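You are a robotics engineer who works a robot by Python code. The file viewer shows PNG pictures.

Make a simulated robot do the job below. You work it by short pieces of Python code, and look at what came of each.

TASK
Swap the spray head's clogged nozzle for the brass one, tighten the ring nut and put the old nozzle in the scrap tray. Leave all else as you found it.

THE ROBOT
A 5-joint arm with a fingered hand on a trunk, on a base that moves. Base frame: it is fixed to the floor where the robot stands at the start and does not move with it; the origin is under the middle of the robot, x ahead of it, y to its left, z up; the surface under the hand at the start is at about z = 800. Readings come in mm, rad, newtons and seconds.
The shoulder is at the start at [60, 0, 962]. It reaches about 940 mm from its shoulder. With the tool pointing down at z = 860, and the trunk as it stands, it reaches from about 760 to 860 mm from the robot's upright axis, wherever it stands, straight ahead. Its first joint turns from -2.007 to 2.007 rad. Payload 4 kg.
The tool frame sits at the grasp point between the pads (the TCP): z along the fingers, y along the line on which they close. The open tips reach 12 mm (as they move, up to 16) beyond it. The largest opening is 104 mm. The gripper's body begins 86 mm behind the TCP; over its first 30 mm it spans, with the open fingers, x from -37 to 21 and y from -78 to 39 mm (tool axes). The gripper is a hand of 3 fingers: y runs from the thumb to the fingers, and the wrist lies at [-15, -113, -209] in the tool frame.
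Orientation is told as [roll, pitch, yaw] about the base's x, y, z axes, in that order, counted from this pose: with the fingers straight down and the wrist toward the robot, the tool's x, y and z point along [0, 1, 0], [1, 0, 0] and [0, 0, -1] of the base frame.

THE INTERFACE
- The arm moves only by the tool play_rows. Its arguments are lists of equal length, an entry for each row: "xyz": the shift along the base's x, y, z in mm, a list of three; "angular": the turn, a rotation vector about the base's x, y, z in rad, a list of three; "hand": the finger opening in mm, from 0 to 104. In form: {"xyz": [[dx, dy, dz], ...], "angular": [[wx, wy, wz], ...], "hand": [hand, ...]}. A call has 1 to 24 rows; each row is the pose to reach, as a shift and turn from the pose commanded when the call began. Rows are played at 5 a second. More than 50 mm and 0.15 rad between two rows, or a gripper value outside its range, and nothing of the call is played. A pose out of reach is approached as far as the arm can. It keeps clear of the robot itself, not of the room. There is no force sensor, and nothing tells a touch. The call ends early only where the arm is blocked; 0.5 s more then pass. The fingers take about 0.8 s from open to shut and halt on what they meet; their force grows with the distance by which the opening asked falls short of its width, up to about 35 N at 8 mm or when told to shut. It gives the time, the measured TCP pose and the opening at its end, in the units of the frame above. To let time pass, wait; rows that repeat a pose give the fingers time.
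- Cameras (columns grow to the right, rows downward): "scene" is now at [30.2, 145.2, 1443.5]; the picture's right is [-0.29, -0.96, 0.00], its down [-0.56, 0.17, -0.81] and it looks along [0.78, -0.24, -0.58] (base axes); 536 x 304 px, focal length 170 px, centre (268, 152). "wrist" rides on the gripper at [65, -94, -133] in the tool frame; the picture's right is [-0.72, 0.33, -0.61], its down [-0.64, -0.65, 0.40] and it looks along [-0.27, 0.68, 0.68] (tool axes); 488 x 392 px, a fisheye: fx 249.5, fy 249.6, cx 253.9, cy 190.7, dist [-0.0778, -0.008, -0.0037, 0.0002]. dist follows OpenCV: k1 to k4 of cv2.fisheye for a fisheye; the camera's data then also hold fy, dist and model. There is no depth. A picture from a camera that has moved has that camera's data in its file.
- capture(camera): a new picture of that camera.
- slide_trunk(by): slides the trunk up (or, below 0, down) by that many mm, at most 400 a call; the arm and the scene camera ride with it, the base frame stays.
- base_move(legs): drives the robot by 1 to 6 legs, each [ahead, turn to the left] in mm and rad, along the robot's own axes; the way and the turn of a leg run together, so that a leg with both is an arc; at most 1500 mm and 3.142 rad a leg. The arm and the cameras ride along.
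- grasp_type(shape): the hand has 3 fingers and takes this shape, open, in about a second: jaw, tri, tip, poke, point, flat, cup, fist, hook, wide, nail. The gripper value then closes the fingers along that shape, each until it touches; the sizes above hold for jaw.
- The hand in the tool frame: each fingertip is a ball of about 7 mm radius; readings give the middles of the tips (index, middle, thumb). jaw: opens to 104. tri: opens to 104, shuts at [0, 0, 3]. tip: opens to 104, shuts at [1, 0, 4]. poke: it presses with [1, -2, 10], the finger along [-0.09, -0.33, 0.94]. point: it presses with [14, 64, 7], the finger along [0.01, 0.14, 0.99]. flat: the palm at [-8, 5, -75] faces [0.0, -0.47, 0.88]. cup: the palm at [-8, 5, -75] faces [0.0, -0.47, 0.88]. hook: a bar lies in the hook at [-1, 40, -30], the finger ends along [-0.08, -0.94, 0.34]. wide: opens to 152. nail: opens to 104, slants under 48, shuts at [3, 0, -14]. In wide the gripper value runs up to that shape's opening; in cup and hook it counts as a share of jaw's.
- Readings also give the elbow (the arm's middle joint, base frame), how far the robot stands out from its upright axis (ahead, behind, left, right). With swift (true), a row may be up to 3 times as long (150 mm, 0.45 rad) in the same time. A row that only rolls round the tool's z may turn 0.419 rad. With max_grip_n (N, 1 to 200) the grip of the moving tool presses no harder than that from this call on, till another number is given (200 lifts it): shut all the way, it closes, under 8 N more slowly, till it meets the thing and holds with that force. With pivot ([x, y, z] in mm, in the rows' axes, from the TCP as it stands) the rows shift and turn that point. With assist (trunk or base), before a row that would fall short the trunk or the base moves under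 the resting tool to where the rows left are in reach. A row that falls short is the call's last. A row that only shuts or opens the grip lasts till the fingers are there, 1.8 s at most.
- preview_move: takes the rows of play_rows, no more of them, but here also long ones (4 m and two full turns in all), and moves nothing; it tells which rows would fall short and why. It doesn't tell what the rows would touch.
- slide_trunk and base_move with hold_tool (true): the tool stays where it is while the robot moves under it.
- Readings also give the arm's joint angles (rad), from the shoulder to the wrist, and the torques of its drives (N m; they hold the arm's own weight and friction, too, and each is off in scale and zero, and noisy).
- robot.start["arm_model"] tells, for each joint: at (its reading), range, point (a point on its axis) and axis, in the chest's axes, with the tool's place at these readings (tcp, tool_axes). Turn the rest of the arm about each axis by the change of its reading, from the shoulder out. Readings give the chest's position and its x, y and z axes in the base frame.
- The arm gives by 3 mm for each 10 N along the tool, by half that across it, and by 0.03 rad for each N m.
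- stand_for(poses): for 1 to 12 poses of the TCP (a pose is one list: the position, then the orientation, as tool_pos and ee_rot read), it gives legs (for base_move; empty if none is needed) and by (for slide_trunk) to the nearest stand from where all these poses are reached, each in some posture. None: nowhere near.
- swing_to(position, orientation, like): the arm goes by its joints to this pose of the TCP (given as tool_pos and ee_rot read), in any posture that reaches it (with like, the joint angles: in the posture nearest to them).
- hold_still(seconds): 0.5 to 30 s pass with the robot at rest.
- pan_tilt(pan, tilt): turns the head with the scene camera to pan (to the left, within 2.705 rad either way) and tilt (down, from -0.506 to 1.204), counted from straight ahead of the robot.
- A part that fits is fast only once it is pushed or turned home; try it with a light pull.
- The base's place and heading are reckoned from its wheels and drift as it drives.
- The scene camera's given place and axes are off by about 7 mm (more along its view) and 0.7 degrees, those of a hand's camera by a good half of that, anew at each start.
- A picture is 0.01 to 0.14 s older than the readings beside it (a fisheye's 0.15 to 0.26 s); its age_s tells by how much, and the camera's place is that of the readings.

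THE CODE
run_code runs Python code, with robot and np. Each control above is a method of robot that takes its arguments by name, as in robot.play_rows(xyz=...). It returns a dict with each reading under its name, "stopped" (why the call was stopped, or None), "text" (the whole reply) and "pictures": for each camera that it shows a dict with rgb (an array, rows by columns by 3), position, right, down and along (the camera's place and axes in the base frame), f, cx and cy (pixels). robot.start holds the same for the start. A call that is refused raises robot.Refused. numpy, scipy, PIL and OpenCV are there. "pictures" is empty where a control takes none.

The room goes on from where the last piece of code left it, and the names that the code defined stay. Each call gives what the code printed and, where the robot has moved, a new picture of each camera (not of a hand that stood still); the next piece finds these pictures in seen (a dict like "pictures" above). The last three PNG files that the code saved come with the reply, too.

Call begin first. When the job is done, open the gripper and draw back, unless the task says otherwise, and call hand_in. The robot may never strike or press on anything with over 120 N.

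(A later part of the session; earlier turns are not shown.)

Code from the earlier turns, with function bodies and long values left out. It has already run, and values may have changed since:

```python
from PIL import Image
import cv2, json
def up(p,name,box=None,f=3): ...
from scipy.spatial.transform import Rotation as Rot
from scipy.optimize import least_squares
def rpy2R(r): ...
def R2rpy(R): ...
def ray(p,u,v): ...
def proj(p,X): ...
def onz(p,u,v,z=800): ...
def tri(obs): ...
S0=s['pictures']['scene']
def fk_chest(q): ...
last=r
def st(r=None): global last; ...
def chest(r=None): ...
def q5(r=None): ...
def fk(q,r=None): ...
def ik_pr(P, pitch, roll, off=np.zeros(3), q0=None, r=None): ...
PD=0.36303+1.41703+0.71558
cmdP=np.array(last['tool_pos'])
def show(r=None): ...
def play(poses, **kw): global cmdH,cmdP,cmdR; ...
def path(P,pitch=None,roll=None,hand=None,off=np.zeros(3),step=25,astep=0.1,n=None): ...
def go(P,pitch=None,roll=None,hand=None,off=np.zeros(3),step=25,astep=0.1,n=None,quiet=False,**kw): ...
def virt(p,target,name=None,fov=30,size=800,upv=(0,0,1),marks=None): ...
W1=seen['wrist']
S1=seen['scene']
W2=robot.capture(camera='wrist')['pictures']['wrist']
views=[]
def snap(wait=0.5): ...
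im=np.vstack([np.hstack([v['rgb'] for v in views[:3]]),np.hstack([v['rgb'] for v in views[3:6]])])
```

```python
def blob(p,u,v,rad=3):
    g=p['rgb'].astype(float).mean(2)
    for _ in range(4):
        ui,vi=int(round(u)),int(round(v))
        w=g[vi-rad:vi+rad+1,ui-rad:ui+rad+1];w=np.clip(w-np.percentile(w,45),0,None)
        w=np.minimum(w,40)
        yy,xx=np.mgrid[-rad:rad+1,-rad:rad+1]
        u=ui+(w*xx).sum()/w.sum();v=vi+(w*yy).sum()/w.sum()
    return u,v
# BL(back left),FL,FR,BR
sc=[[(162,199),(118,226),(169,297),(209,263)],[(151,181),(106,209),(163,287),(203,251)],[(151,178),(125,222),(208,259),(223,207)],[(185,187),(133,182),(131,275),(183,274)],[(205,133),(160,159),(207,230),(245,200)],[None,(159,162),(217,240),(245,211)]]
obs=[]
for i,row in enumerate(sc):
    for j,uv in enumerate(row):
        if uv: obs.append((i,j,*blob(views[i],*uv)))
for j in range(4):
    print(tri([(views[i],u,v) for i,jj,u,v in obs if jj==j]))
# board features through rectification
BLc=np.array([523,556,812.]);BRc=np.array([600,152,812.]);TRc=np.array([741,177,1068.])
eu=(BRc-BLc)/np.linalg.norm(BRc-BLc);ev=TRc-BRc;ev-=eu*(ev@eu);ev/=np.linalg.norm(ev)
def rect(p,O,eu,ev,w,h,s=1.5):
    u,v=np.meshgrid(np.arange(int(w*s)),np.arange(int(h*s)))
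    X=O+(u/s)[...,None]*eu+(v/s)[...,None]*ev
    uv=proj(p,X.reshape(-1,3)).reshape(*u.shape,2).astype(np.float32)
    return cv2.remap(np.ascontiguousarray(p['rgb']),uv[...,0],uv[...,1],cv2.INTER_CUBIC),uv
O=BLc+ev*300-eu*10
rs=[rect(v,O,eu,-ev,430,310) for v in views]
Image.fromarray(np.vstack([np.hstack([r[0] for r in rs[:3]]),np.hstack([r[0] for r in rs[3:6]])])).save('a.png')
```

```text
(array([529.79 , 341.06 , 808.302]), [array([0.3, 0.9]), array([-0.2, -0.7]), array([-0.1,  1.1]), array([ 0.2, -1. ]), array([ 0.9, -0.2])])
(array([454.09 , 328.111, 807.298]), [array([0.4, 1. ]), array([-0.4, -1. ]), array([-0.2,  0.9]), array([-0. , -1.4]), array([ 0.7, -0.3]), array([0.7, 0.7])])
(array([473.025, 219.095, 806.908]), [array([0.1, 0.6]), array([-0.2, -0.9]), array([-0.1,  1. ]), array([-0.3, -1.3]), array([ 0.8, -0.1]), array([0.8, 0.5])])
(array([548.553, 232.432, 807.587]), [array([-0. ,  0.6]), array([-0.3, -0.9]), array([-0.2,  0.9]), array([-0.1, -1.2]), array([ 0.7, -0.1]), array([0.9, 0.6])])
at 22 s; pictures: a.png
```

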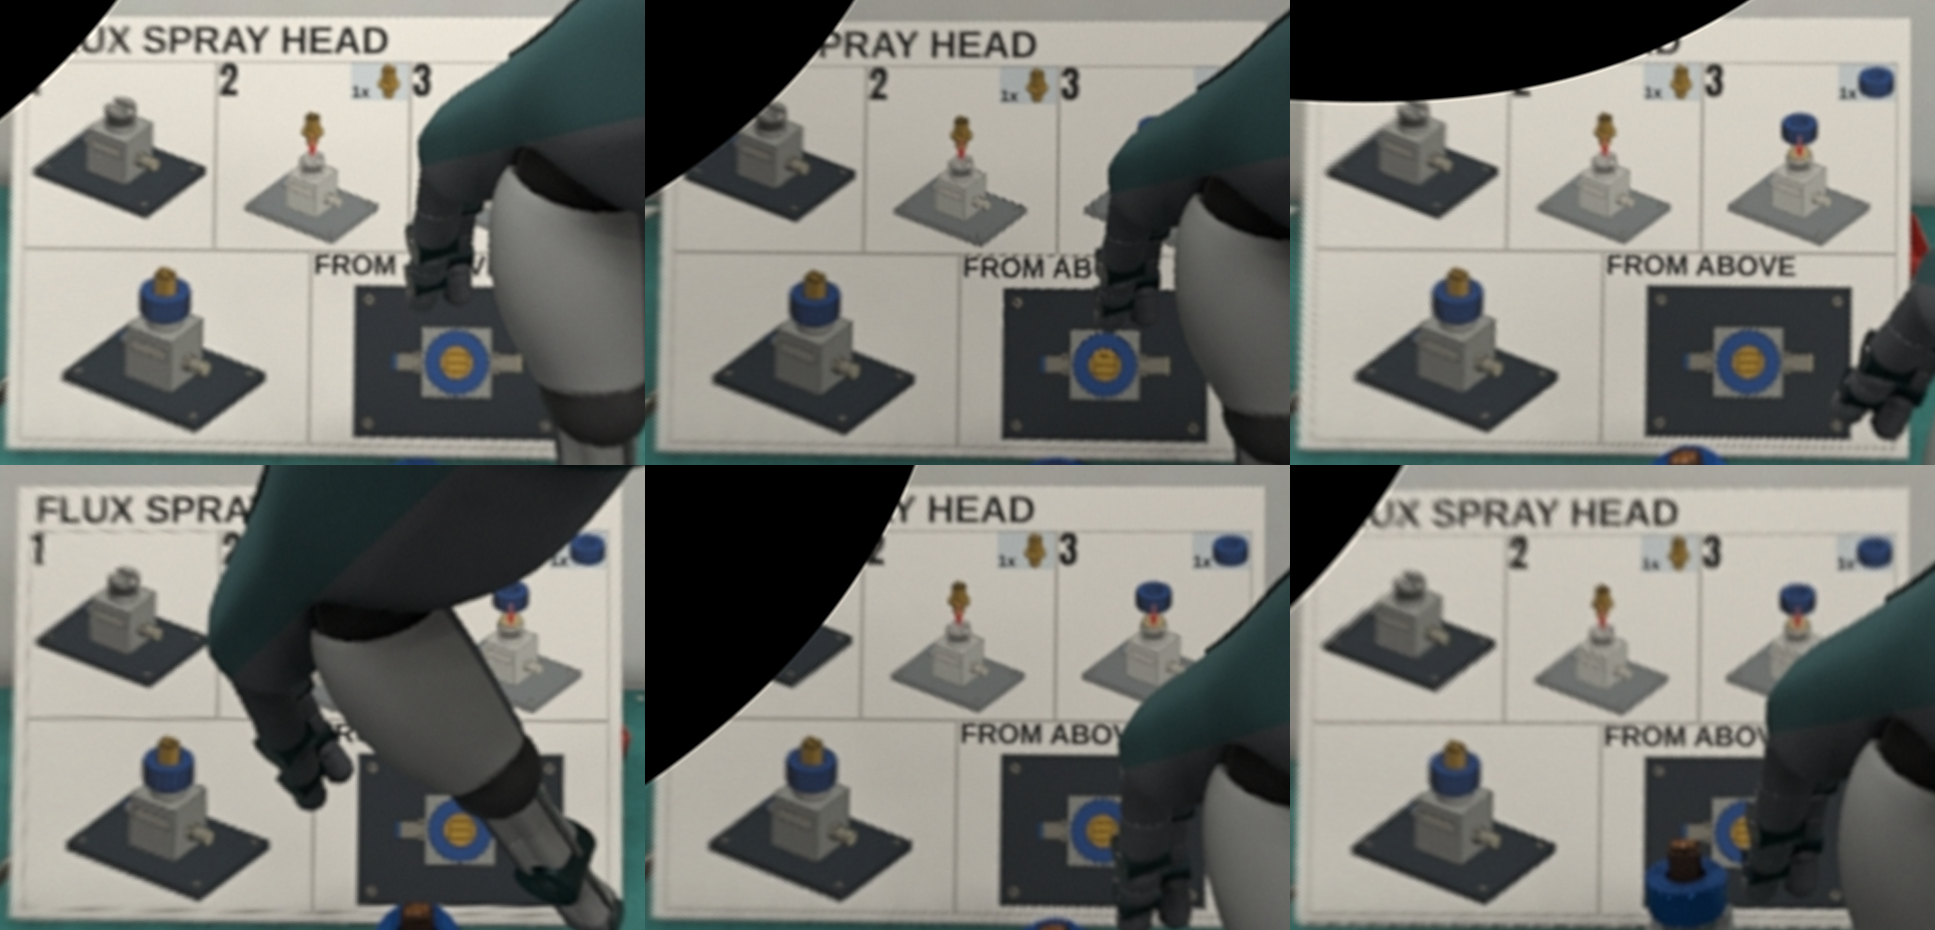

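```python
feat=[(228,80),(388,82),(312,130),(163,300),(197,367),(340,265),(368,299),(368,422),(120,112),(215,247),(147,163),(330,40),(194,422),(410,360)]
g0=cv2.cvtColor(rs[0][0],cv2.COLOR_RGB2GRAY)
obs2=list(obs)
for j,(fu,fv) in enumerate(feat):
    T=g0[fv-16:fv+17,fu-16:fu+17]
    for i in range(6):
        g=cv2.cvtColor(rs[i][0],cv2.COLOR_RGB2GRAY)
        y0,x0=max(fv-28,0),fu-28
        m=cv2.matchTemplate(g[y0:fv+29,x0:fu+29],T,cv2.TM_CCOEFF_NORMED)
        _,mx,_,(a,b)=cv2.minMaxLoc(m)
        if mx>0.93 and 0<a<m.shape[1]-1 and 0<b<m.shape[0]-1:
            da=0.5*(m[b,a-1]-m[b,a+1])/(m[b,a-1]-2*m[b,a]+m[b,a+1]);db=0.5*(m[b-1,a]-m[b+1,a])/(m[b-1,a]-2*m[b,a]+m[b+1,a])
            X=O+eu*(x0+a+da+16)/1.5-ev*(y0+b+db+16)/1.5
            obs2.append((i,4+j,*proj(views[i],X)[0]))
NP=4+len(feat)
def adj(p,d,e=np.zeros(6)):
    C=np.array([p['right'],p['down'],p['along']]).T
    U,_,Vt=np.linalg.svd(C);C=U@Vt
    C2=Rot.from_rotvec(e[3:]).as_matrix()@C@Rot.from_rotvec(d[3:]).as_matrix()
    o=dict(p);o['position']=p['position']+C@d[:3]+e[:3];o['right'],o['down'],o['along']=C2.T
    return o
X0=np.array([tri([(views[i],u,v) for i,jj,u,v in obs2 if jj==j])[0] for j in range(NP)])
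def res(x):
    d=x[:6];E=x[6:42].reshape(6,6);X=x[42:].reshape(-1,3)
    vs=[adj(views[i],d,E[i]) for i in range(6)]
    r=[(proj(vs[i],X[j])[0]-[u,v])/0.2 for i,j,u,v in obs2]
    return np.concatenate([np.concatenate(r),d[:3]/3,d[3:]/0.006,(E[:,:3]/0.7).ravel(),(E[:,3:]/0.001).ravel()])
o=least_squares(res,np.concatenate([np.zeros(42),X0.ravel()]),loss='soft_l1')
cov=np.linalg.inv(o.jac.T@o.jac)
D=o.x[:6];E6=o.x[6:42].reshape(6,6);XS=o.x[42:].reshape(-1,3)
print(len(obs2),D[:3],D[3:]*1000,np.sqrt(np.diag(cov))[:6]);print(E6*[1,1,1,1000,1000,1000]);print(XS[:4],XS[:4].mean(0));print(np.std(o.fun[:2*len(obs2)])*0.2)
VS=[adj(views[i],D,E6[i]) for i in range(6)]
HC=XS[:4].mean(0)
def circ(c,r,z,n=40): return [[c[0]+r*np.cos(a),c[1]+r*np.sin(a),z] for a in np.linspace(0,2*np.pi,n,endpoint=False)]
ims=[]
for v in VS:
    virt(v,[HC[0],HC[1],880],'t.png',22,500,marks=circ(HC,20,890)+circ(HC,20,870)+circ(HC,8,908,16));ims.append(np.array(Image.open('t.png')))
Image.fromarray(np.vstack([np.hstack(ims[:3]),np.hstack(ims[3:])])).save('a.png')
```

```text
93 [ 1.521  0.371 -0.979] [-1.152  3.081  3.219] [1.408 1.192 2.25  0.003 0.003 0.005]
[[ 0.215 -0.6   -0.854 -0.967  0.011  0.557]
 [-0.075  0.828  0.763  0.491 -0.4    0.825]
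 [-0.239  0.214 -0.104 -0.083  0.252  0.22 ]
 [-0.308  0.407 -0.406  0.561  0.541 -1.084]
 [ 0.034 -0.146  1.175  0.156 -0.327 -0.194]
 [ 0.394 -0.696 -0.124 -0.253  0.034 -0.609]]
[[531.317 340.041 809.249]
 [455.369 327.077 808.275]
 [474.162 217.612 807.192]
 [550.154 230.71  807.982]] [502.751 278.86  808.175]
0.06027956427293446
at 22 s; pictures: t.png, a.png
```

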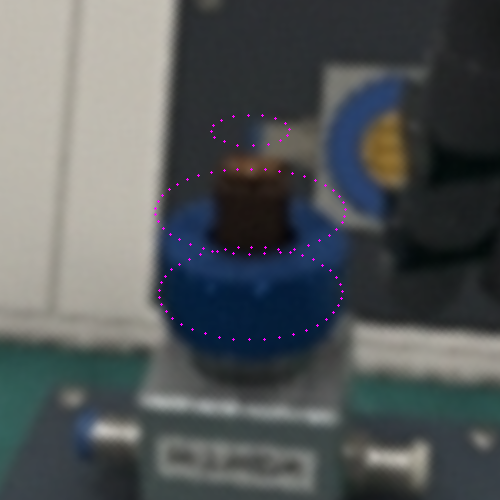

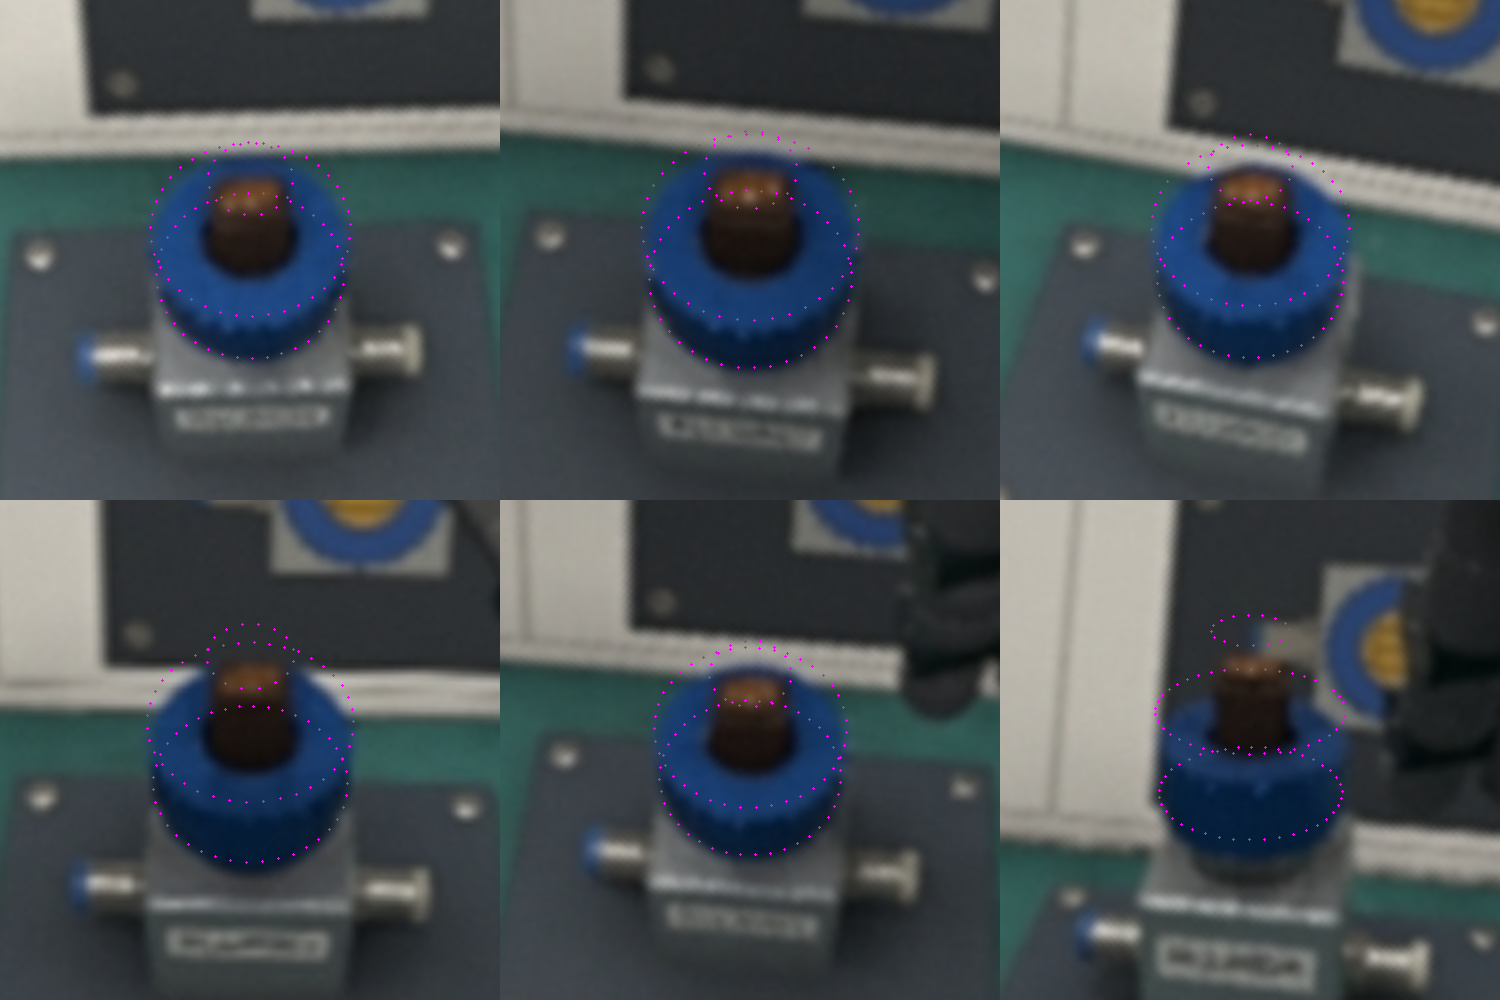

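```python
ims=[]
for v in VS:
    virt(v,[HC[0],HC[1],880],'t.png',22,500,marks=circ(HC,19.5,883.5)+circ(HC,19.5,865)+circ(HC,7.5,899,16));ims.append(np.array(Image.open('t.png')))
Image.fromarray(np.vstack([np.hstack(ims[:3]),np.hstack(ims[3:])])).save('a.png')
go([440,120,960],pitch=PD,roll=0)
ims=[]
for shape in ['jaw','tri','tip']:
    st(robot.grasp_type(shape=shape));print(shape,last['fingertips'],last['tool_pos'])
    for h in [60,38,15]:
        go(cmdP,hand=h,n=1,quiet=True);p=snap();print(h,last['width'],last['fingertips'],last['tool_pos']);ims.append(p['rgb'][100:340,170:410])
Image.fromarray(np.vstack([np.hstack(ims[i*3:i*3+3]) for i in range(3)])).resize((1440,1440),Image.BICUBIC).save('b.png')
```

```text
t 23.4 pos [438.7, 120.9, 957.9] rot [0.0, -0.001, 0.27] w 103.6 q [-0.272 -0.246  2.304  0.436  0.002] tq [-0.21, -4.84, -7.62, -0.87, 0.2] tips [[5.3, 57.7, 3.2], [-11.6, 58.8, 4.0], [-0.2, -59.9, 2.5]] stopped None
   err pos [-1.3  0.9 -2.1] rot [ 0.    -0.001  0.001] chest [-0.3, -0.3, 962.2]
jaw [[5.3, 57.7, 3.2], [-11.6, 58.8, 4.0], [-0.2, -59.9, 2.5]] [440.1, 121.3, 959.6]
60 59.4 [[5.5, 36.4, 3.9], [-11.3, 36.8, 2.3], [0.3, -38.5, 3.4]] [440.1, 121.4, 959.6]
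38 35.4 [[5.9, 25.2, 4.7], [-10.5, 25.5, 4.1], [0.4, -26.9, 3.0]] [440.1, 121.4, 959.6]
15 14.5 [[5.7, 14.8, 3.5], [-11.3, 14.6, 4.1], [-0.1, -14.6, 2.7]] [440.1, 121.4, 959.6]
tri [[7.8, 58.6, 2.2], [-9.9, 57.3, 3.7], [0.0, -58.3, 2.5]] [440.1, 121.4, 959.6]
60 59.0 [[8.7, 37.3, 3.5], [-8.8, 36.6, 3.7], [0.0, -37.6, 2.4]] [440.1, 121.3, 959.6]
38 37.0 [[9.1, 26.1, 3.8], [-9.5, 26.0, 3.5], [-0.7, -27.5, 2.9]] [440.1, 121.4, 959.6]
15 14.4 [[9.2, 13.7, 3.8], [-8.8, 13.8, 4.3], [0.5, -15.3, 3.0]] [440.1, 121.3, 959.6]
tip [[1.6, 57.4, 2.0], [-8.8, -4.3, -43.5], [0.3, -58.0, 1.6]] [440.1, 121.3, 959.6]
60 59.2 [[-0.1, 35.7, 3.8], [-9.4, -4.8, -47.1], [1.2, -37.0, 2.7]] [440.1, 121.4, 959.6]
38 36.2 [[-0.8, 26.2, 3.5], [-9.4, -4.8, -47.1], [0.3, -27.0, 2.5]] [440.1, 121.4, 959.6]
15 15.0 [[0.1, 15.3, 4.7], [-9.4, -4.8, -47.1], [-0.6, -15.6, 3.3]] [440.1, 121.4, 959.6]
at 43 s; pictures: scene, wrist, t.png, a.png, b.png
```

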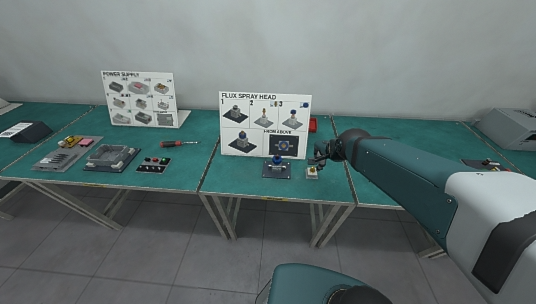

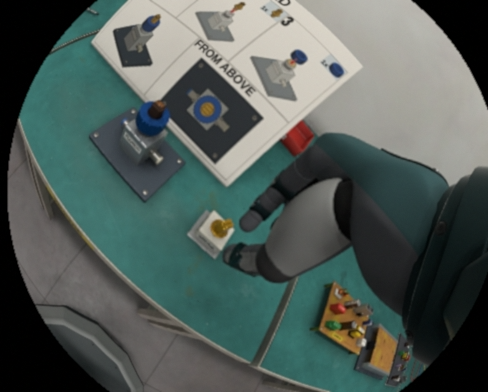

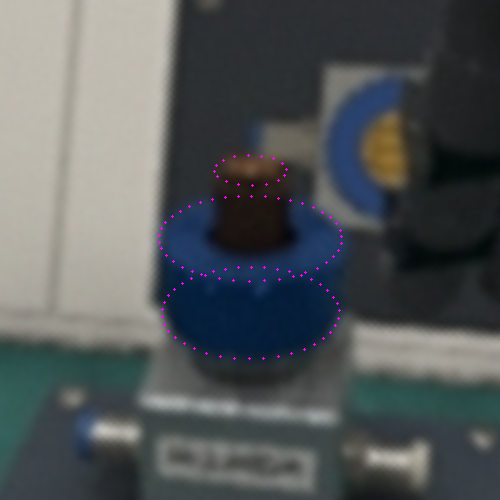

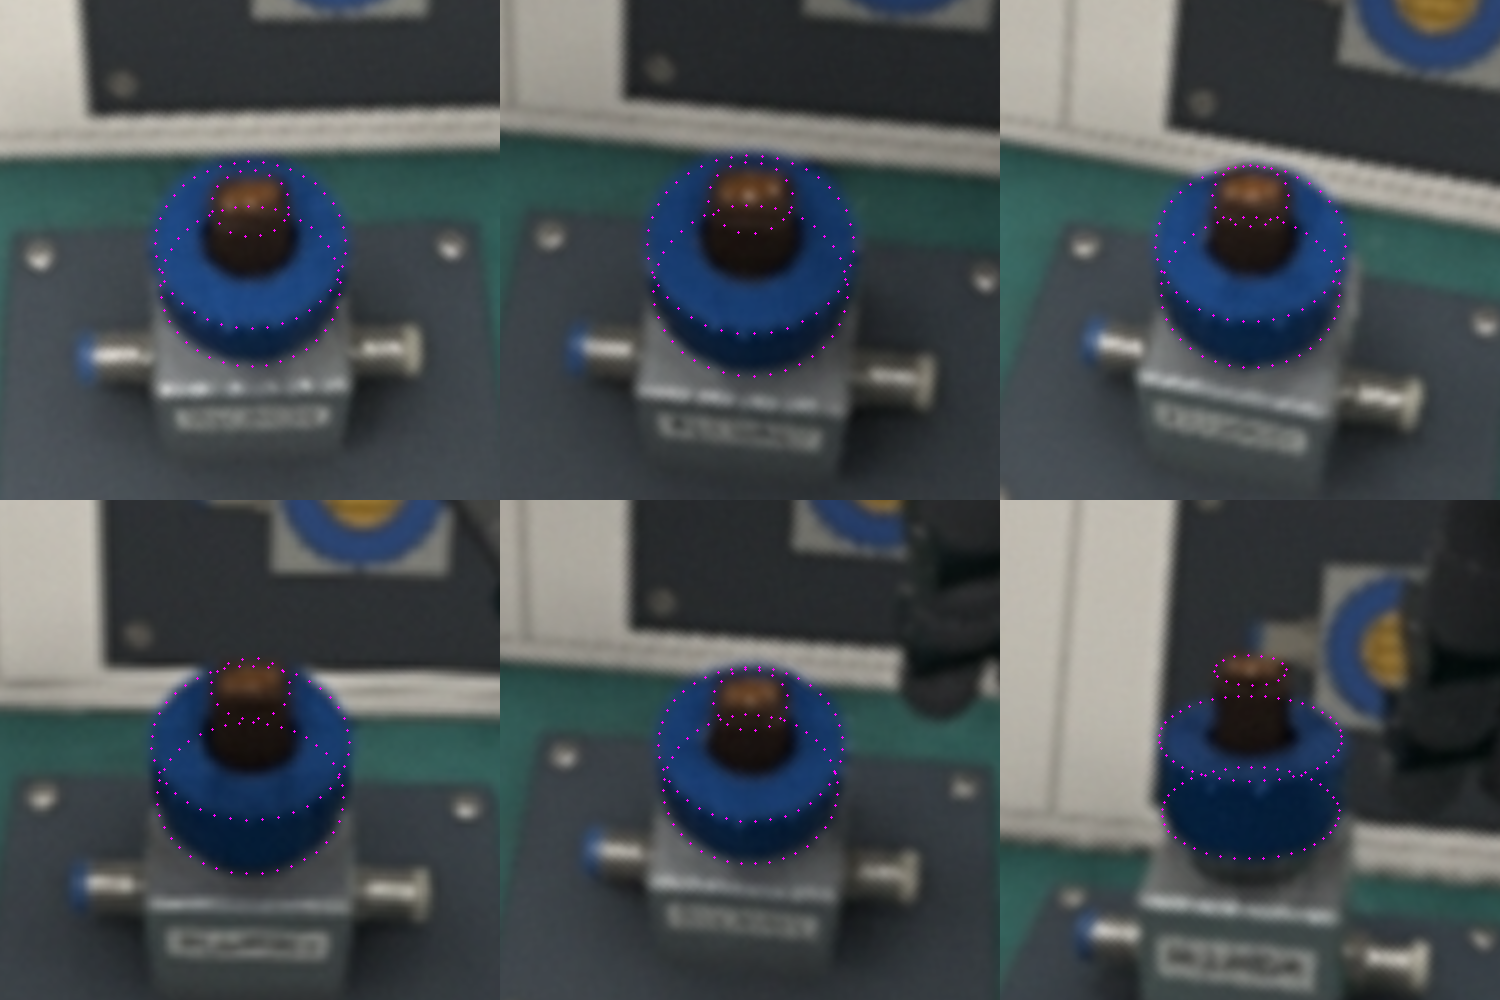

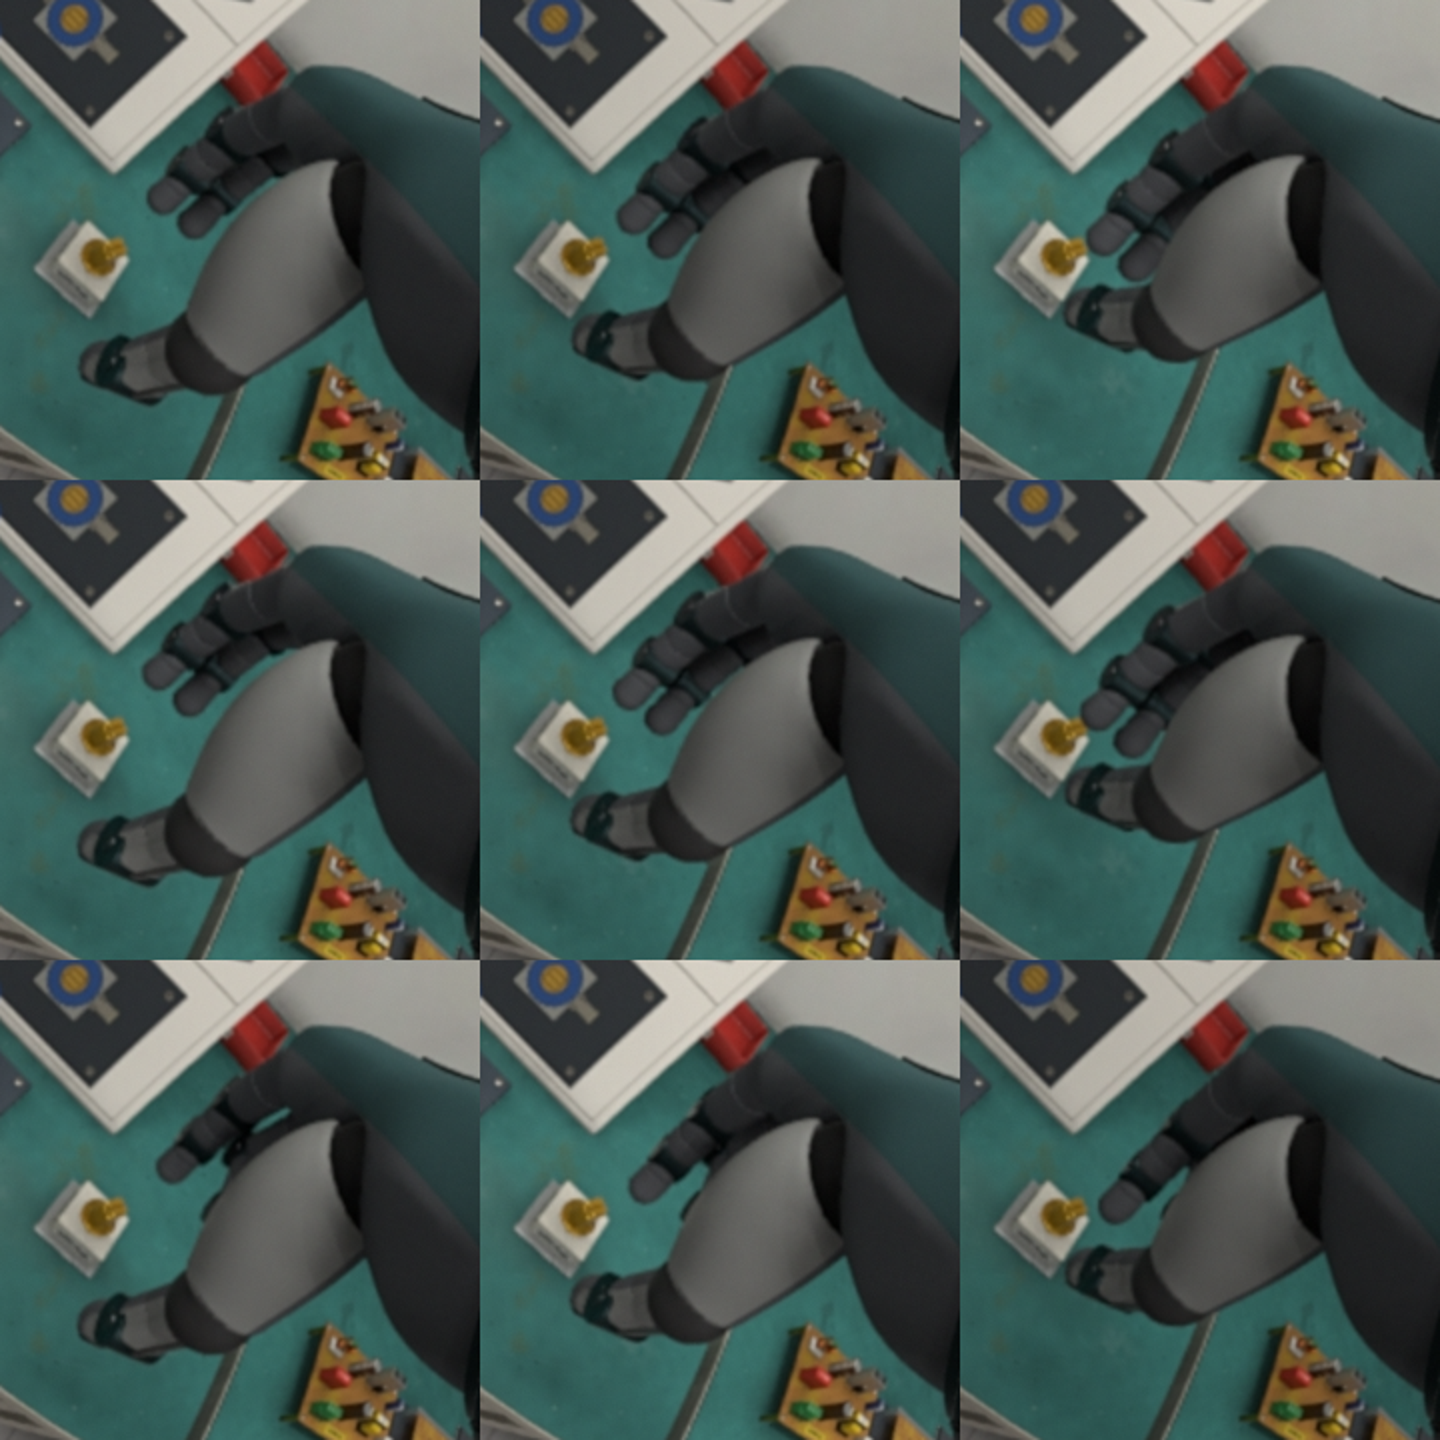

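```python
def cal(p): return adj(p,D)
pb=[cal(views[-1])]
go([500,100,900],hand=80);pb.append(cal(snap()))
go([520,100,890],roll=0.5);pb.append(cal(snap()))
go([500,110,890],roll=-0.6);pb.append(cal(snap()))
go([520,80,890],roll=0,pitch=PD+0.3);pb.append(cal(snap()))
go([490,90,880],roll=0,pitch=PD-0.15);pb.append(cal(snap()))
ims=[];VB=[]
for v in pb:
    VB.append(virt(v,[528,117,830],None,20,500));ims.append(VB[-1]['rgb'])
Image.fromarray(np.vstack([np.hstack(ims[:3]),np.hstack(ims[3:])])).save('a.png')
```

```text
t 44.4 pos [499.3, 100.7, 898.9] rot [-0.002, 0.005, 0.193] w 78.5 q [-0.192  0.002  2.244  0.255 -0.002] tq [-0.1, -8.34, -7.1, -0.72, 0.19] tips [[0.1, 46.8, 3.5], [-9.4, -4.8, -47.1], [1.1, -48.2, 2.9]] stopped None
   err pos [-0.7  0.7 -1.1] rot [-0.003  0.005  0.002] chest [-0.6, -0.3, 962.2]
t 46.3 pos [518.6, 100.9, 889.2] rot [0.294, 0.059, -0.242] w 78.5 q [-0.152  0.056  2.243  0.197  0.499] tq [0.02, -8.74, -7.02, -0.79, 0.15] tips [[0.1, 46.8, 3.5], [-9.4, -4.8, -47.1], [1.1, -48.2, 2.9]] stopped None
   err pos [-1.4  0.9 -0.8] rot [ 0.001 -0.     0.001] chest [-0.3, -0.3, 962.2]
t 49.3 pos [498.4, 111.5, 889.6] rot [-0.348, 0.078, 0.731] w 78.5 q [-0.265  0.026  2.25   0.215 -0.597] tq [-0.99, -8.62, -7.16, -0.62, 0.27] tips [[0.1, 46.8, 3.5], [-9.4, -4.8, -47.1], [1.1, -48.2, 2.9]] stopped None
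   err pos [-1.6  1.5 -0.4] rot [ 0.004 -0.004 -0.001] chest [-0.3, -0.3, 962.2]
t 52.0 pos [520.7, 82.4, 888.7] rot [0.002, 0.296, 0.138] w 78.5 q [-0.143  0.197  1.958  0.637  0.005] tq [0.15, -11.81, -7.4, -0.32, 0.2] tips [[0.1, 46.8, 3.5], [-9.4, -4.8, -47.1], [1.1, -48.2, 2.9]] stopped None
   err pos [ 0.7  2.4 -1.3] rot [ 0.003 -0.004 -0.003] chest [-0.4, -0.3, 962.2]
t 53.8 pos [489.3, 91.5, 880.2] rot [0.001, -0.15, 0.174] w 78.5 q [-0.175 -0.037  2.424 -0.04   0.002] tq [-0.89, -6.78, -7.43, -0.76, 0.25] tips [[0.1, 46.8, 3.5], [-9.4, -4.8, -47.1], [1.1, -48.2, 2.9]] stopped None
   err pos [-0.7  1.5  0.2] rot [0.001 0.    0.001] chest [-0.3, -0.3, 962.2]
at 54 s; pictures: scene, wrist, a.png
```

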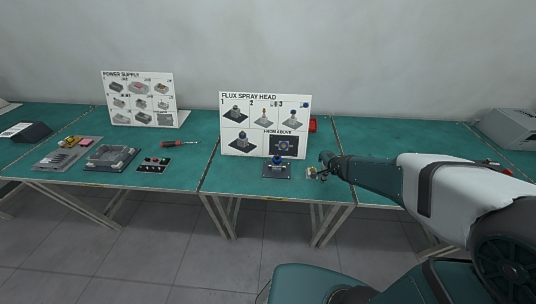

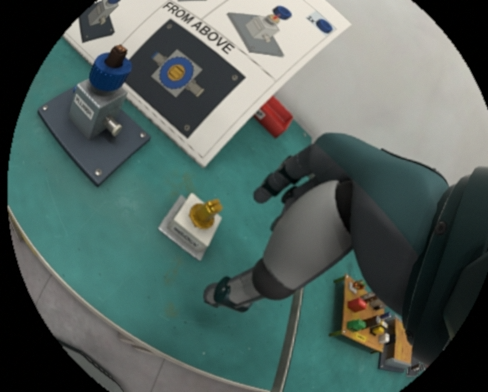

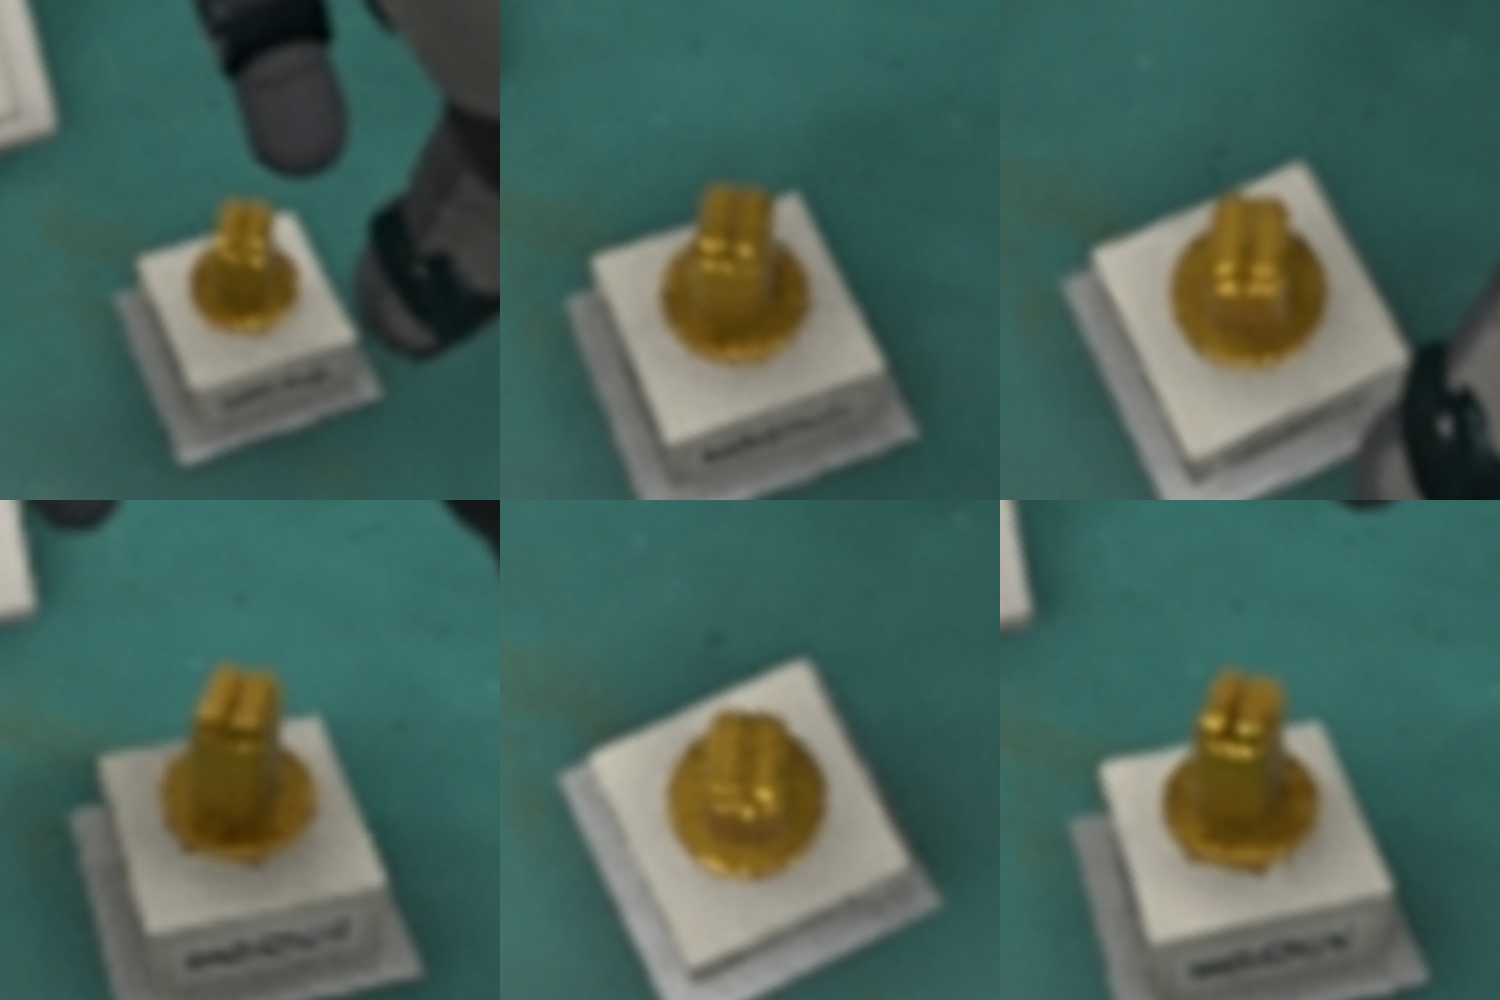

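```python
def T(VV,pts):
    X,e=tri([(VV[i],u-500*(i%3),v-500*(i//3)) for i,(u,v) in pts.items()]);print(X,np.round(np.abs(e).max(),1));return X
c1=T(VB,{0:(137,259),1:(591,262),2:(1091,254),3:(99,760),4:(588,756),5:(1099,766)})
c2=T(VB,{0:(293,211),1:(797,190),2:(1302,159),3:(318,715),4:(806,656),5:(1319,720)})
c3=T(VB,{0:(358,341),1:(885,367),2:(1411,357),3:(386,884),4:(908,862),5:(1392,887)})
c4=T(VB,{0:(194,392),1:(669,446),2:(1194,461),3:(152,936),4:(692,970),5:(1151,944)})
print((c1+c2+c3+c4)/4)
fl=T(VB,{0:(244,284),1:(735,296),2:(1249,290),3:(238,797),4:(747,797),5:(1241,802)})
s1=T(VB,{0:(246,203),1:(739,187),2:(1251,199),3:(246,672),4:(749,714),5:(1250,675)})
s2=T(VB,{0:(239,243),1:(728,247),2:(1246,270),3:(234,724),4:(742,790),5:(1238,722)})
print((s1+s2)/2,np.degrees(np.arctan2(*(s1-s2)[[1,0]])))
BC=(c1+c2+c3+c4)/4
ims=[]
for v in pb:
    ims.append(rect(v,np.array([BC[0]+25,BC[1]+25,(s1[2]+s2[2])/2]),np.array([0,-1,0.]),np.array([-1,0,0.]),50,50,10)[0])
Image.fromarray(np.vstack([np.hstack(ims[:3]),np.hstack(ims[3:])])).save('a.png')
```

```text
[538.973 142.776 818.343] 7.6
[546.218 102.659 818.721] 7.7
[506.346  96.335 818.469] 8.0
[499.085 135.494 818.982] 8.4
[522.656 119.316 818.629]
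[523.109 119.349 823.582] 7.6
[528.616 117.442 846.968] 7.6
[517.57  121.082 847.059] 10.5
[523.093 119.262 847.013] -18.24014380952856
at 54 s; pictures: a.png
```

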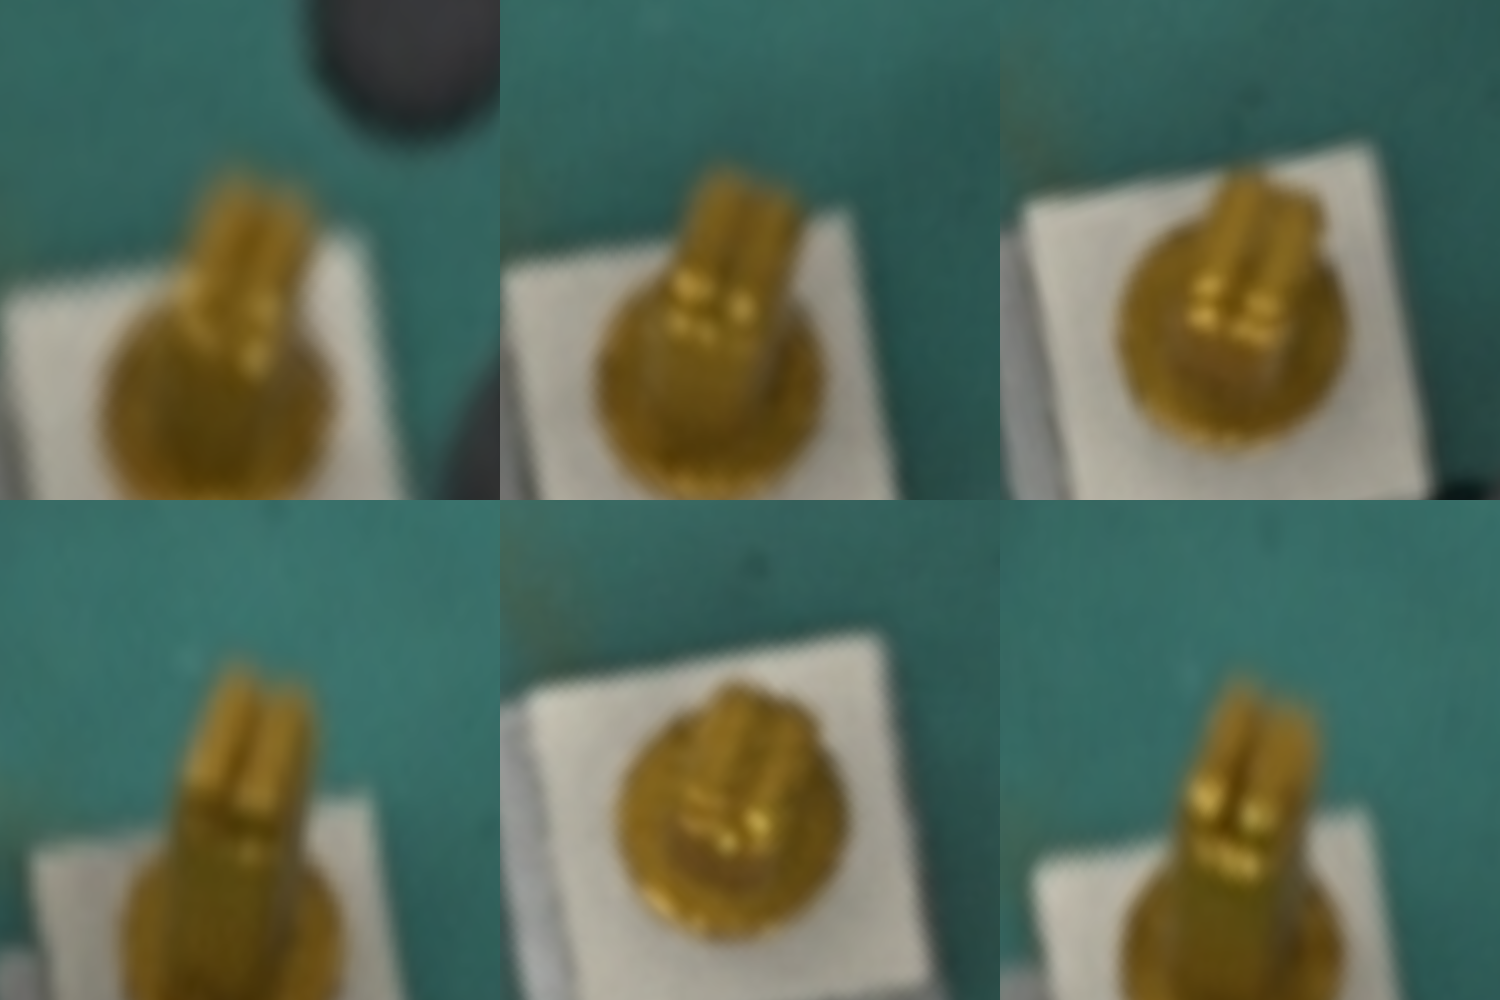

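```python
cmdP=cmdP+np.array([-0.4,1.0,-0.7])
OFF=np.array([0,-0.5,3.1])
B0=np.arctan2(0.6018,0.7986)
def hp(roll): return PD-(np.arctan(np.tan(B0)/np.cos(roll))-B0)
for r_ in [0.9,0.8,0.4,0,-0.4,-0.8,-0.9]:
    q,p,R,e,ok=ik_pr(np.array([HC[0],HC[1],875]),hp(r_),r_,OFF)
    print(r_,q,ok,'y',R[:,1],'yaw',np.degrees(np.arctan2(R[1,1],R[0,1])),'tilt',np.degrees(np.arccos(-R[2,2])))
go([490,100,935],pitch=PD,roll=0,hand=62)
go([HC[0],HC[1],935],off=OFF)
go([HC[0],HC[1],905],off=OFF,step=10)
p=cal(snap())
def tipsW(p): return p['tp']+p['tips']@p['tR'].T
print(tipsW(p))
virt(p,[HC[0],HC[1],890],'a.png',40,800,marks=circ(HC,20,884)+circ(HC,7.5,899,16)+tipsW(p).tolist());
```

```text
0.9 [-0.488  0.178  2.294 -0.211  0.9  ] True y [ 0.982 -0.186  0.   ] yaw -10.74607834362952 tilt 37.17399116788224
0.8 [-0.491  0.177  2.245 -0.106  0.8  ] True y [ 0.993 -0.119  0.   ] yaw -6.826427898912853 tilt 31.782330168111486
0.4 [-0.508  0.207  2.098  0.151  0.4  ] True y [0.982 0.191 0.   ] yaw 10.983643108183632 tilt 14.272481514804086
0 [-0.534  0.228  2.033  0.234  0.   ] True y [0.861 0.509 0.   ] yaw 30.571160478542176 tilt 0.0027404673816076126
-0.4 [-0.564  0.218  2.056  0.181 -0.4  ] True y [0.637 0.771 0.   ] yaw 50.41781905766615 tilt 14.281776434759156
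-0.8 [-0.594  0.182  2.18  -0.045 -0.8  ] True y [0.359 0.933 0.   ] yaw 68.96583877125563 tilt 31.792329536476878
-0.9 [-0.6    0.175  2.227 -0.141 -0.9  ] True y [0.29  0.957 0.   ] yaw 73.13290090626896 tilt 37.184226329308835
t 55.4 pos [489.0, 99.9, 936.0] rot [-0.001, -0.002, 0.197] w 55.8 q [-0.194 -0.089  2.225  0.358 -0.003] tq [-0.74, -7.29, -8.04, -0.65, 0.29] tips [[-0.4, 34.9, 4.0], [-9.4, -4.8, -47.1], [0.6, -35.1, 3.4]] stopped None
   err pos [-1.  -0.1  1. ] rot [-0.001 -0.002  0.002] chest [-0.3, -0.3, 962.2]
t 57.4 pos [504.6, 276.8, 939.3] rot [-0.004, 0.005, 0.535] w 60.6 q [-0.531  0.141  1.948  0.412 -0.005] tq [-0.74, -10.69, -7.79, -0.74, 0.22] tips [[-0.7, 38.2, 3.4], [-9.4, -4.8, -47.1], [-0.7, -38.9, 2.6]] stopped None
   err pos [ 1.419 -2.314  1.2  ] rot [-0.006  0.002  0.001] chest [-0.3, -0.4, 962.2]
t 58.7 pos [504.7, 278.8, 909.4] rot [-0.004, 0.005, 0.535] w 60.6 q [-0.532  0.183  1.993  0.325 -0.003] tq [-0.11, -11.38, -7.56, -0.83, 0.14] tips [[-0.7, 38.2, 3.4], [-9.4, -4.8, -47.1], [-0.7, -38.9, 2.6]] stopped None
   err pos [ 1.52  -0.314  1.3  ] rot [-0.006  0.002  0.001] chest [-0.3, -0.2, 962.2]
[[538.111 297.253 905.712]
 [505.67  268.149 956.461]
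 [471.787 257.95  906.897]]
at 59 s; pictures: scene, wrist, a.png
```

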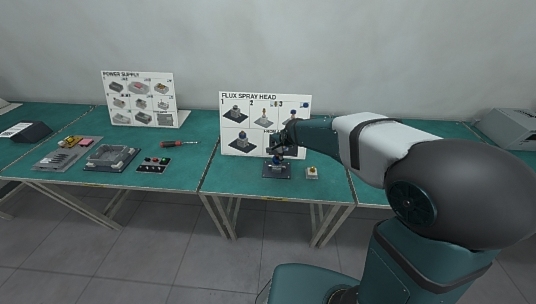

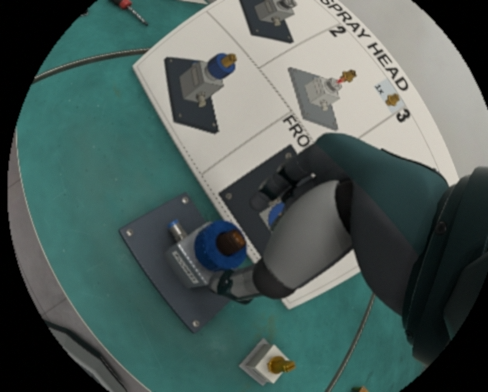

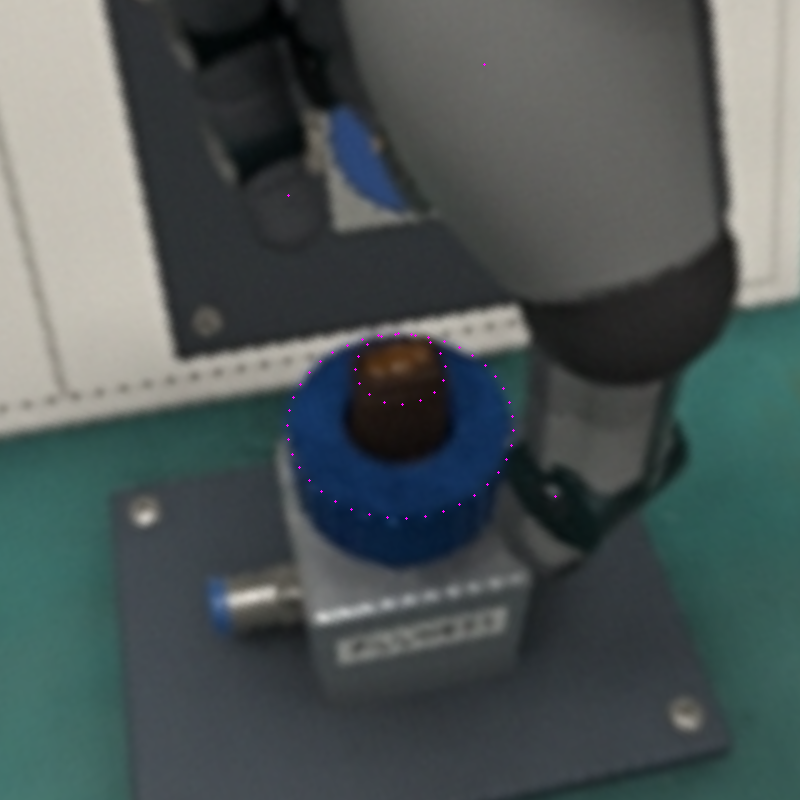

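```python
cp=np.mean([v['tR'].T@(v['position']-v['tp']) for v in views],0)
Cm=np.mean([v['tR'].T@np.array([v['right'],v['down'],v['along']]).T for v in views],0);U,_,Vt=np.linalg.svd(Cm);Cm=U@Vt
print(cp,Cm.T)
def toolcam(p,d=None):
    o=dict(p);o['position']=cp.copy();o['right'],o['down'],o['along']=Cm.T
    return adj(o,D if d is None else d)
ims=[]
for k in [6,8,12,14,15,20]:
    v=toolcam(views[k]);tp=views[k]['tips']
    for j in (0,2):
        V=virt(v,tp[j],None,14,330,upv=(0,0,-1));im=V['rgb'].copy()
        rr=V['f']*7/np.linalg.norm(tp[j]-v['position'])
        cv2.circle(im,(165,165),int(rr),(255,0,255),1)
        ims.append(cv2.convertScaleAbs(im,alpha=1.7))
Image.fromarray(np.vstack([np.hstack(ims[0::2]),np.hstack(ims[1::2])])).save('a.png')
```

```text
[  64.2    -95.509 -132.203] [[-0.72   0.326 -0.613]
 [-0.641 -0.652  0.405]
 [-0.267  0.684  0.678]]
at 59 s; pictures: a.png
```

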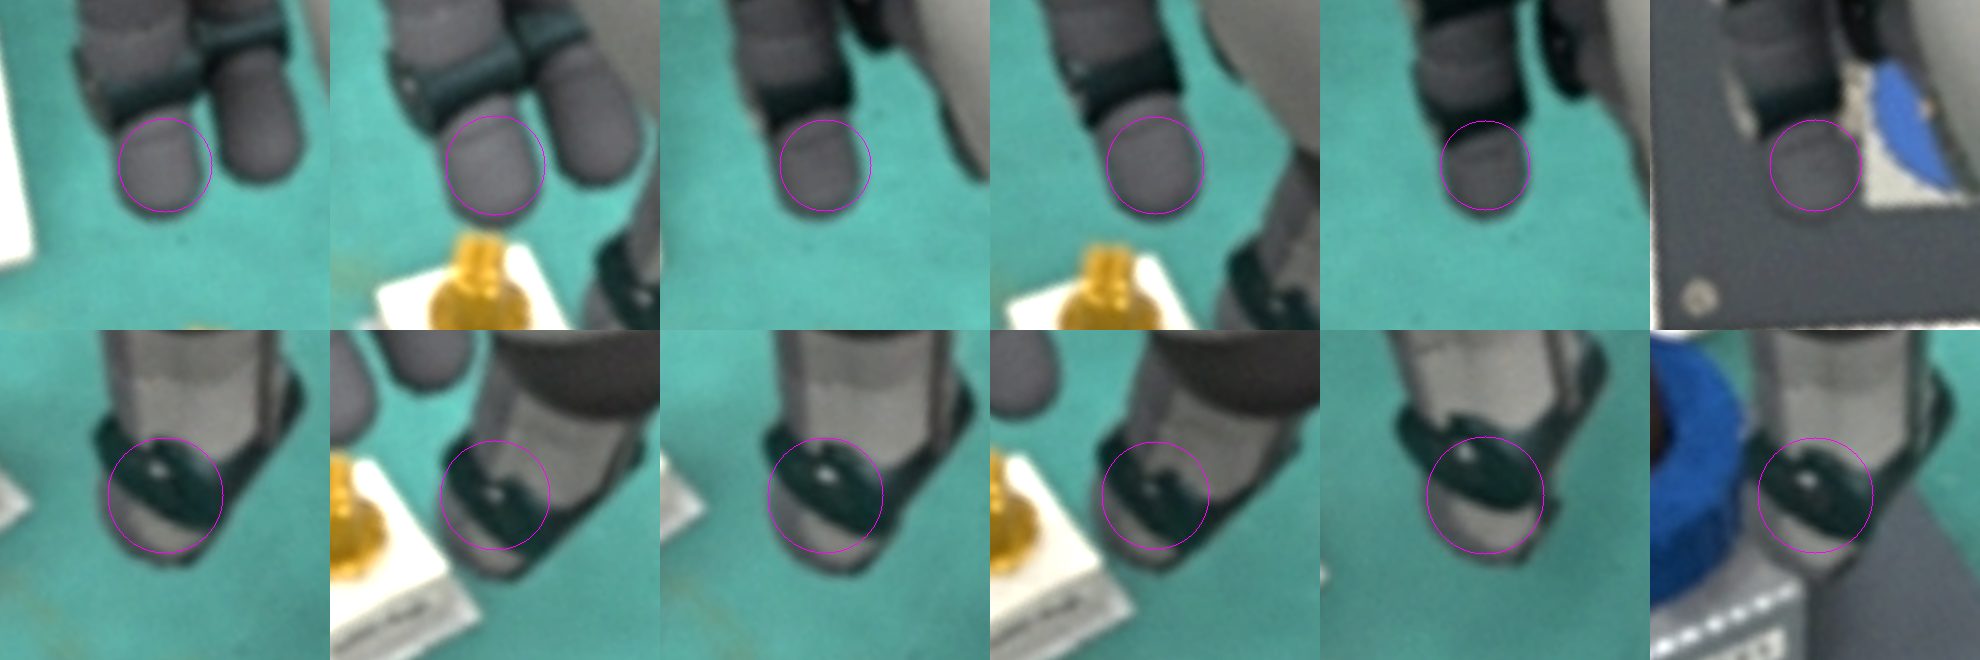

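```python
SCR=XS[:4].copy()
def loc(p,verbose=True):
    v=cal(p);ob=[]
    g=p['rgb'].astype(float).mean(2)
    for j in range(4):
        u0,v0=proj(v,SCR[j])[0]
        if not(10<u0<478 and 10<v0<382): continue
        try: u,w=blob(p,u0,v0,4)
        except Exception: continue
        if not np.isfinite(u): continue
        ui,wi=int(round(u)),int(round(w))
        ring=np.concatenate([g[wi-5,ui-3:ui+4],g[wi+5,ui-3:ui+4],g[wi-3:wi+4,ui-5],g[wi-3:wi+4,ui+5]])
        if np.hypot(u-u0,w-v0)<4 and g[wi-1:wi+2,ui-1:ui+2].mean()>np.median(ring)+25 and np.percentile(ring,75)-np.percentile(ring,25)<25: ob.append((j,u,w))
    def f(e):
        vv=adj(p,D,e)
        return np.concatenate([(proj(vv,SCR[j])[0]-[u,w])/0.25 for j,u,w in ob]+[e[:3]/0.8,e[3:]/0.001])
    o=least_squares(f,np.zeros(6),x_scale=[1,1,1,.001,.001,.001])
    vv=adj(p,D,o.x)
    tc=toolcam(p)
    Rt=np.array([vv['right'],vv['down'],vv['along']]).T@np.array([tc['right'],tc['down'],tc['along']])
    pt=vv['position']-Rt@tc['position']
    vv['tp']=pt;vv['tR']=Rt
    if verbose: print('loc n',len(ob),'e',o.x[:3],'tool',pt,'vs cmd',pt-cmdP,'pinch',pt+Rt@OFF)
    return vv
loc(views[-1]);
NZ=875
go([HC[0]-1,HC[1]+0.5,NZ],off=OFF,step=8)
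v=loc(snap())
go([HC[0]-1,HC[1]+0.5,NZ],off=OFF,hand=0,n=1,max_grip_n=8)
v=loc(snap());print(tipsW(v))
virt(v,[HC[0],HC[1],880],'a.png',35,800,marks=circ(HC,20,884)+circ(HC,7.5,899,16)+tipsW(v).tolist());
```

```text
loc n 3 e [ 0.123 -0.12  -0.37 ] tool [504.099 278.131 908.192] vs cmd [ 0.918 -0.983  0.092] pinch [503.661 277.861 905.094]
t 60.5 pos [501.9, 278.3, 877.5] rot [-0.002, 0.003, 0.537] w 60.6 q [-0.534  0.225  2.033  0.241 -0.002] tq [-0.52, -11.82, -6.66, -0.71, 0.23] tips [[-0.7, 38.2, 3.4], [-9.4, -4.8, -47.1], [-0.7, -38.9, 2.6]] stopped None
   err pos [-0.28  -1.315 -0.6  ] rot [-0.003  0.002  0.002] chest [-0.4, -0.3, 962.3]
loc n 3 e [-0.644 -0.622 -0.384] tool [502.36  278.943 877.734] vs cmd [ 0.18  -0.672 -0.366] pinch [501.918 278.671 874.638]
t 63.1 pos [503.3, 278.3, 878.0] rot [-0.002, 0.005, 0.537] w 36.5 q [-0.534  0.227  2.033  0.241 -0.002] tq [-0.8, -11.89, -7.34, -0.77, 0.19] tips [[0.2, 26.2, 3.9], [-8.5, -4.0, -50.2], [-0.3, -22.1, 3.5]] stopped None
   err pos [ 1.12  -1.315 -0.1  ] rot [-0.004  0.003  0.002] chest [-0.2, -0.2, 962.2]
loc n 3 e [ 0.387 -0.665  0.535] tool [502.798 279.004 877.342] vs cmd [ 0.618 -0.611 -0.758] pinch [502.357 278.737 874.245]
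[[525.231 292.501 873.309]
 [504.023 269.831 933.074]
 [483.918 267.479 873.955]]
at 64 s; pictures: scene, wrist, a.png
```

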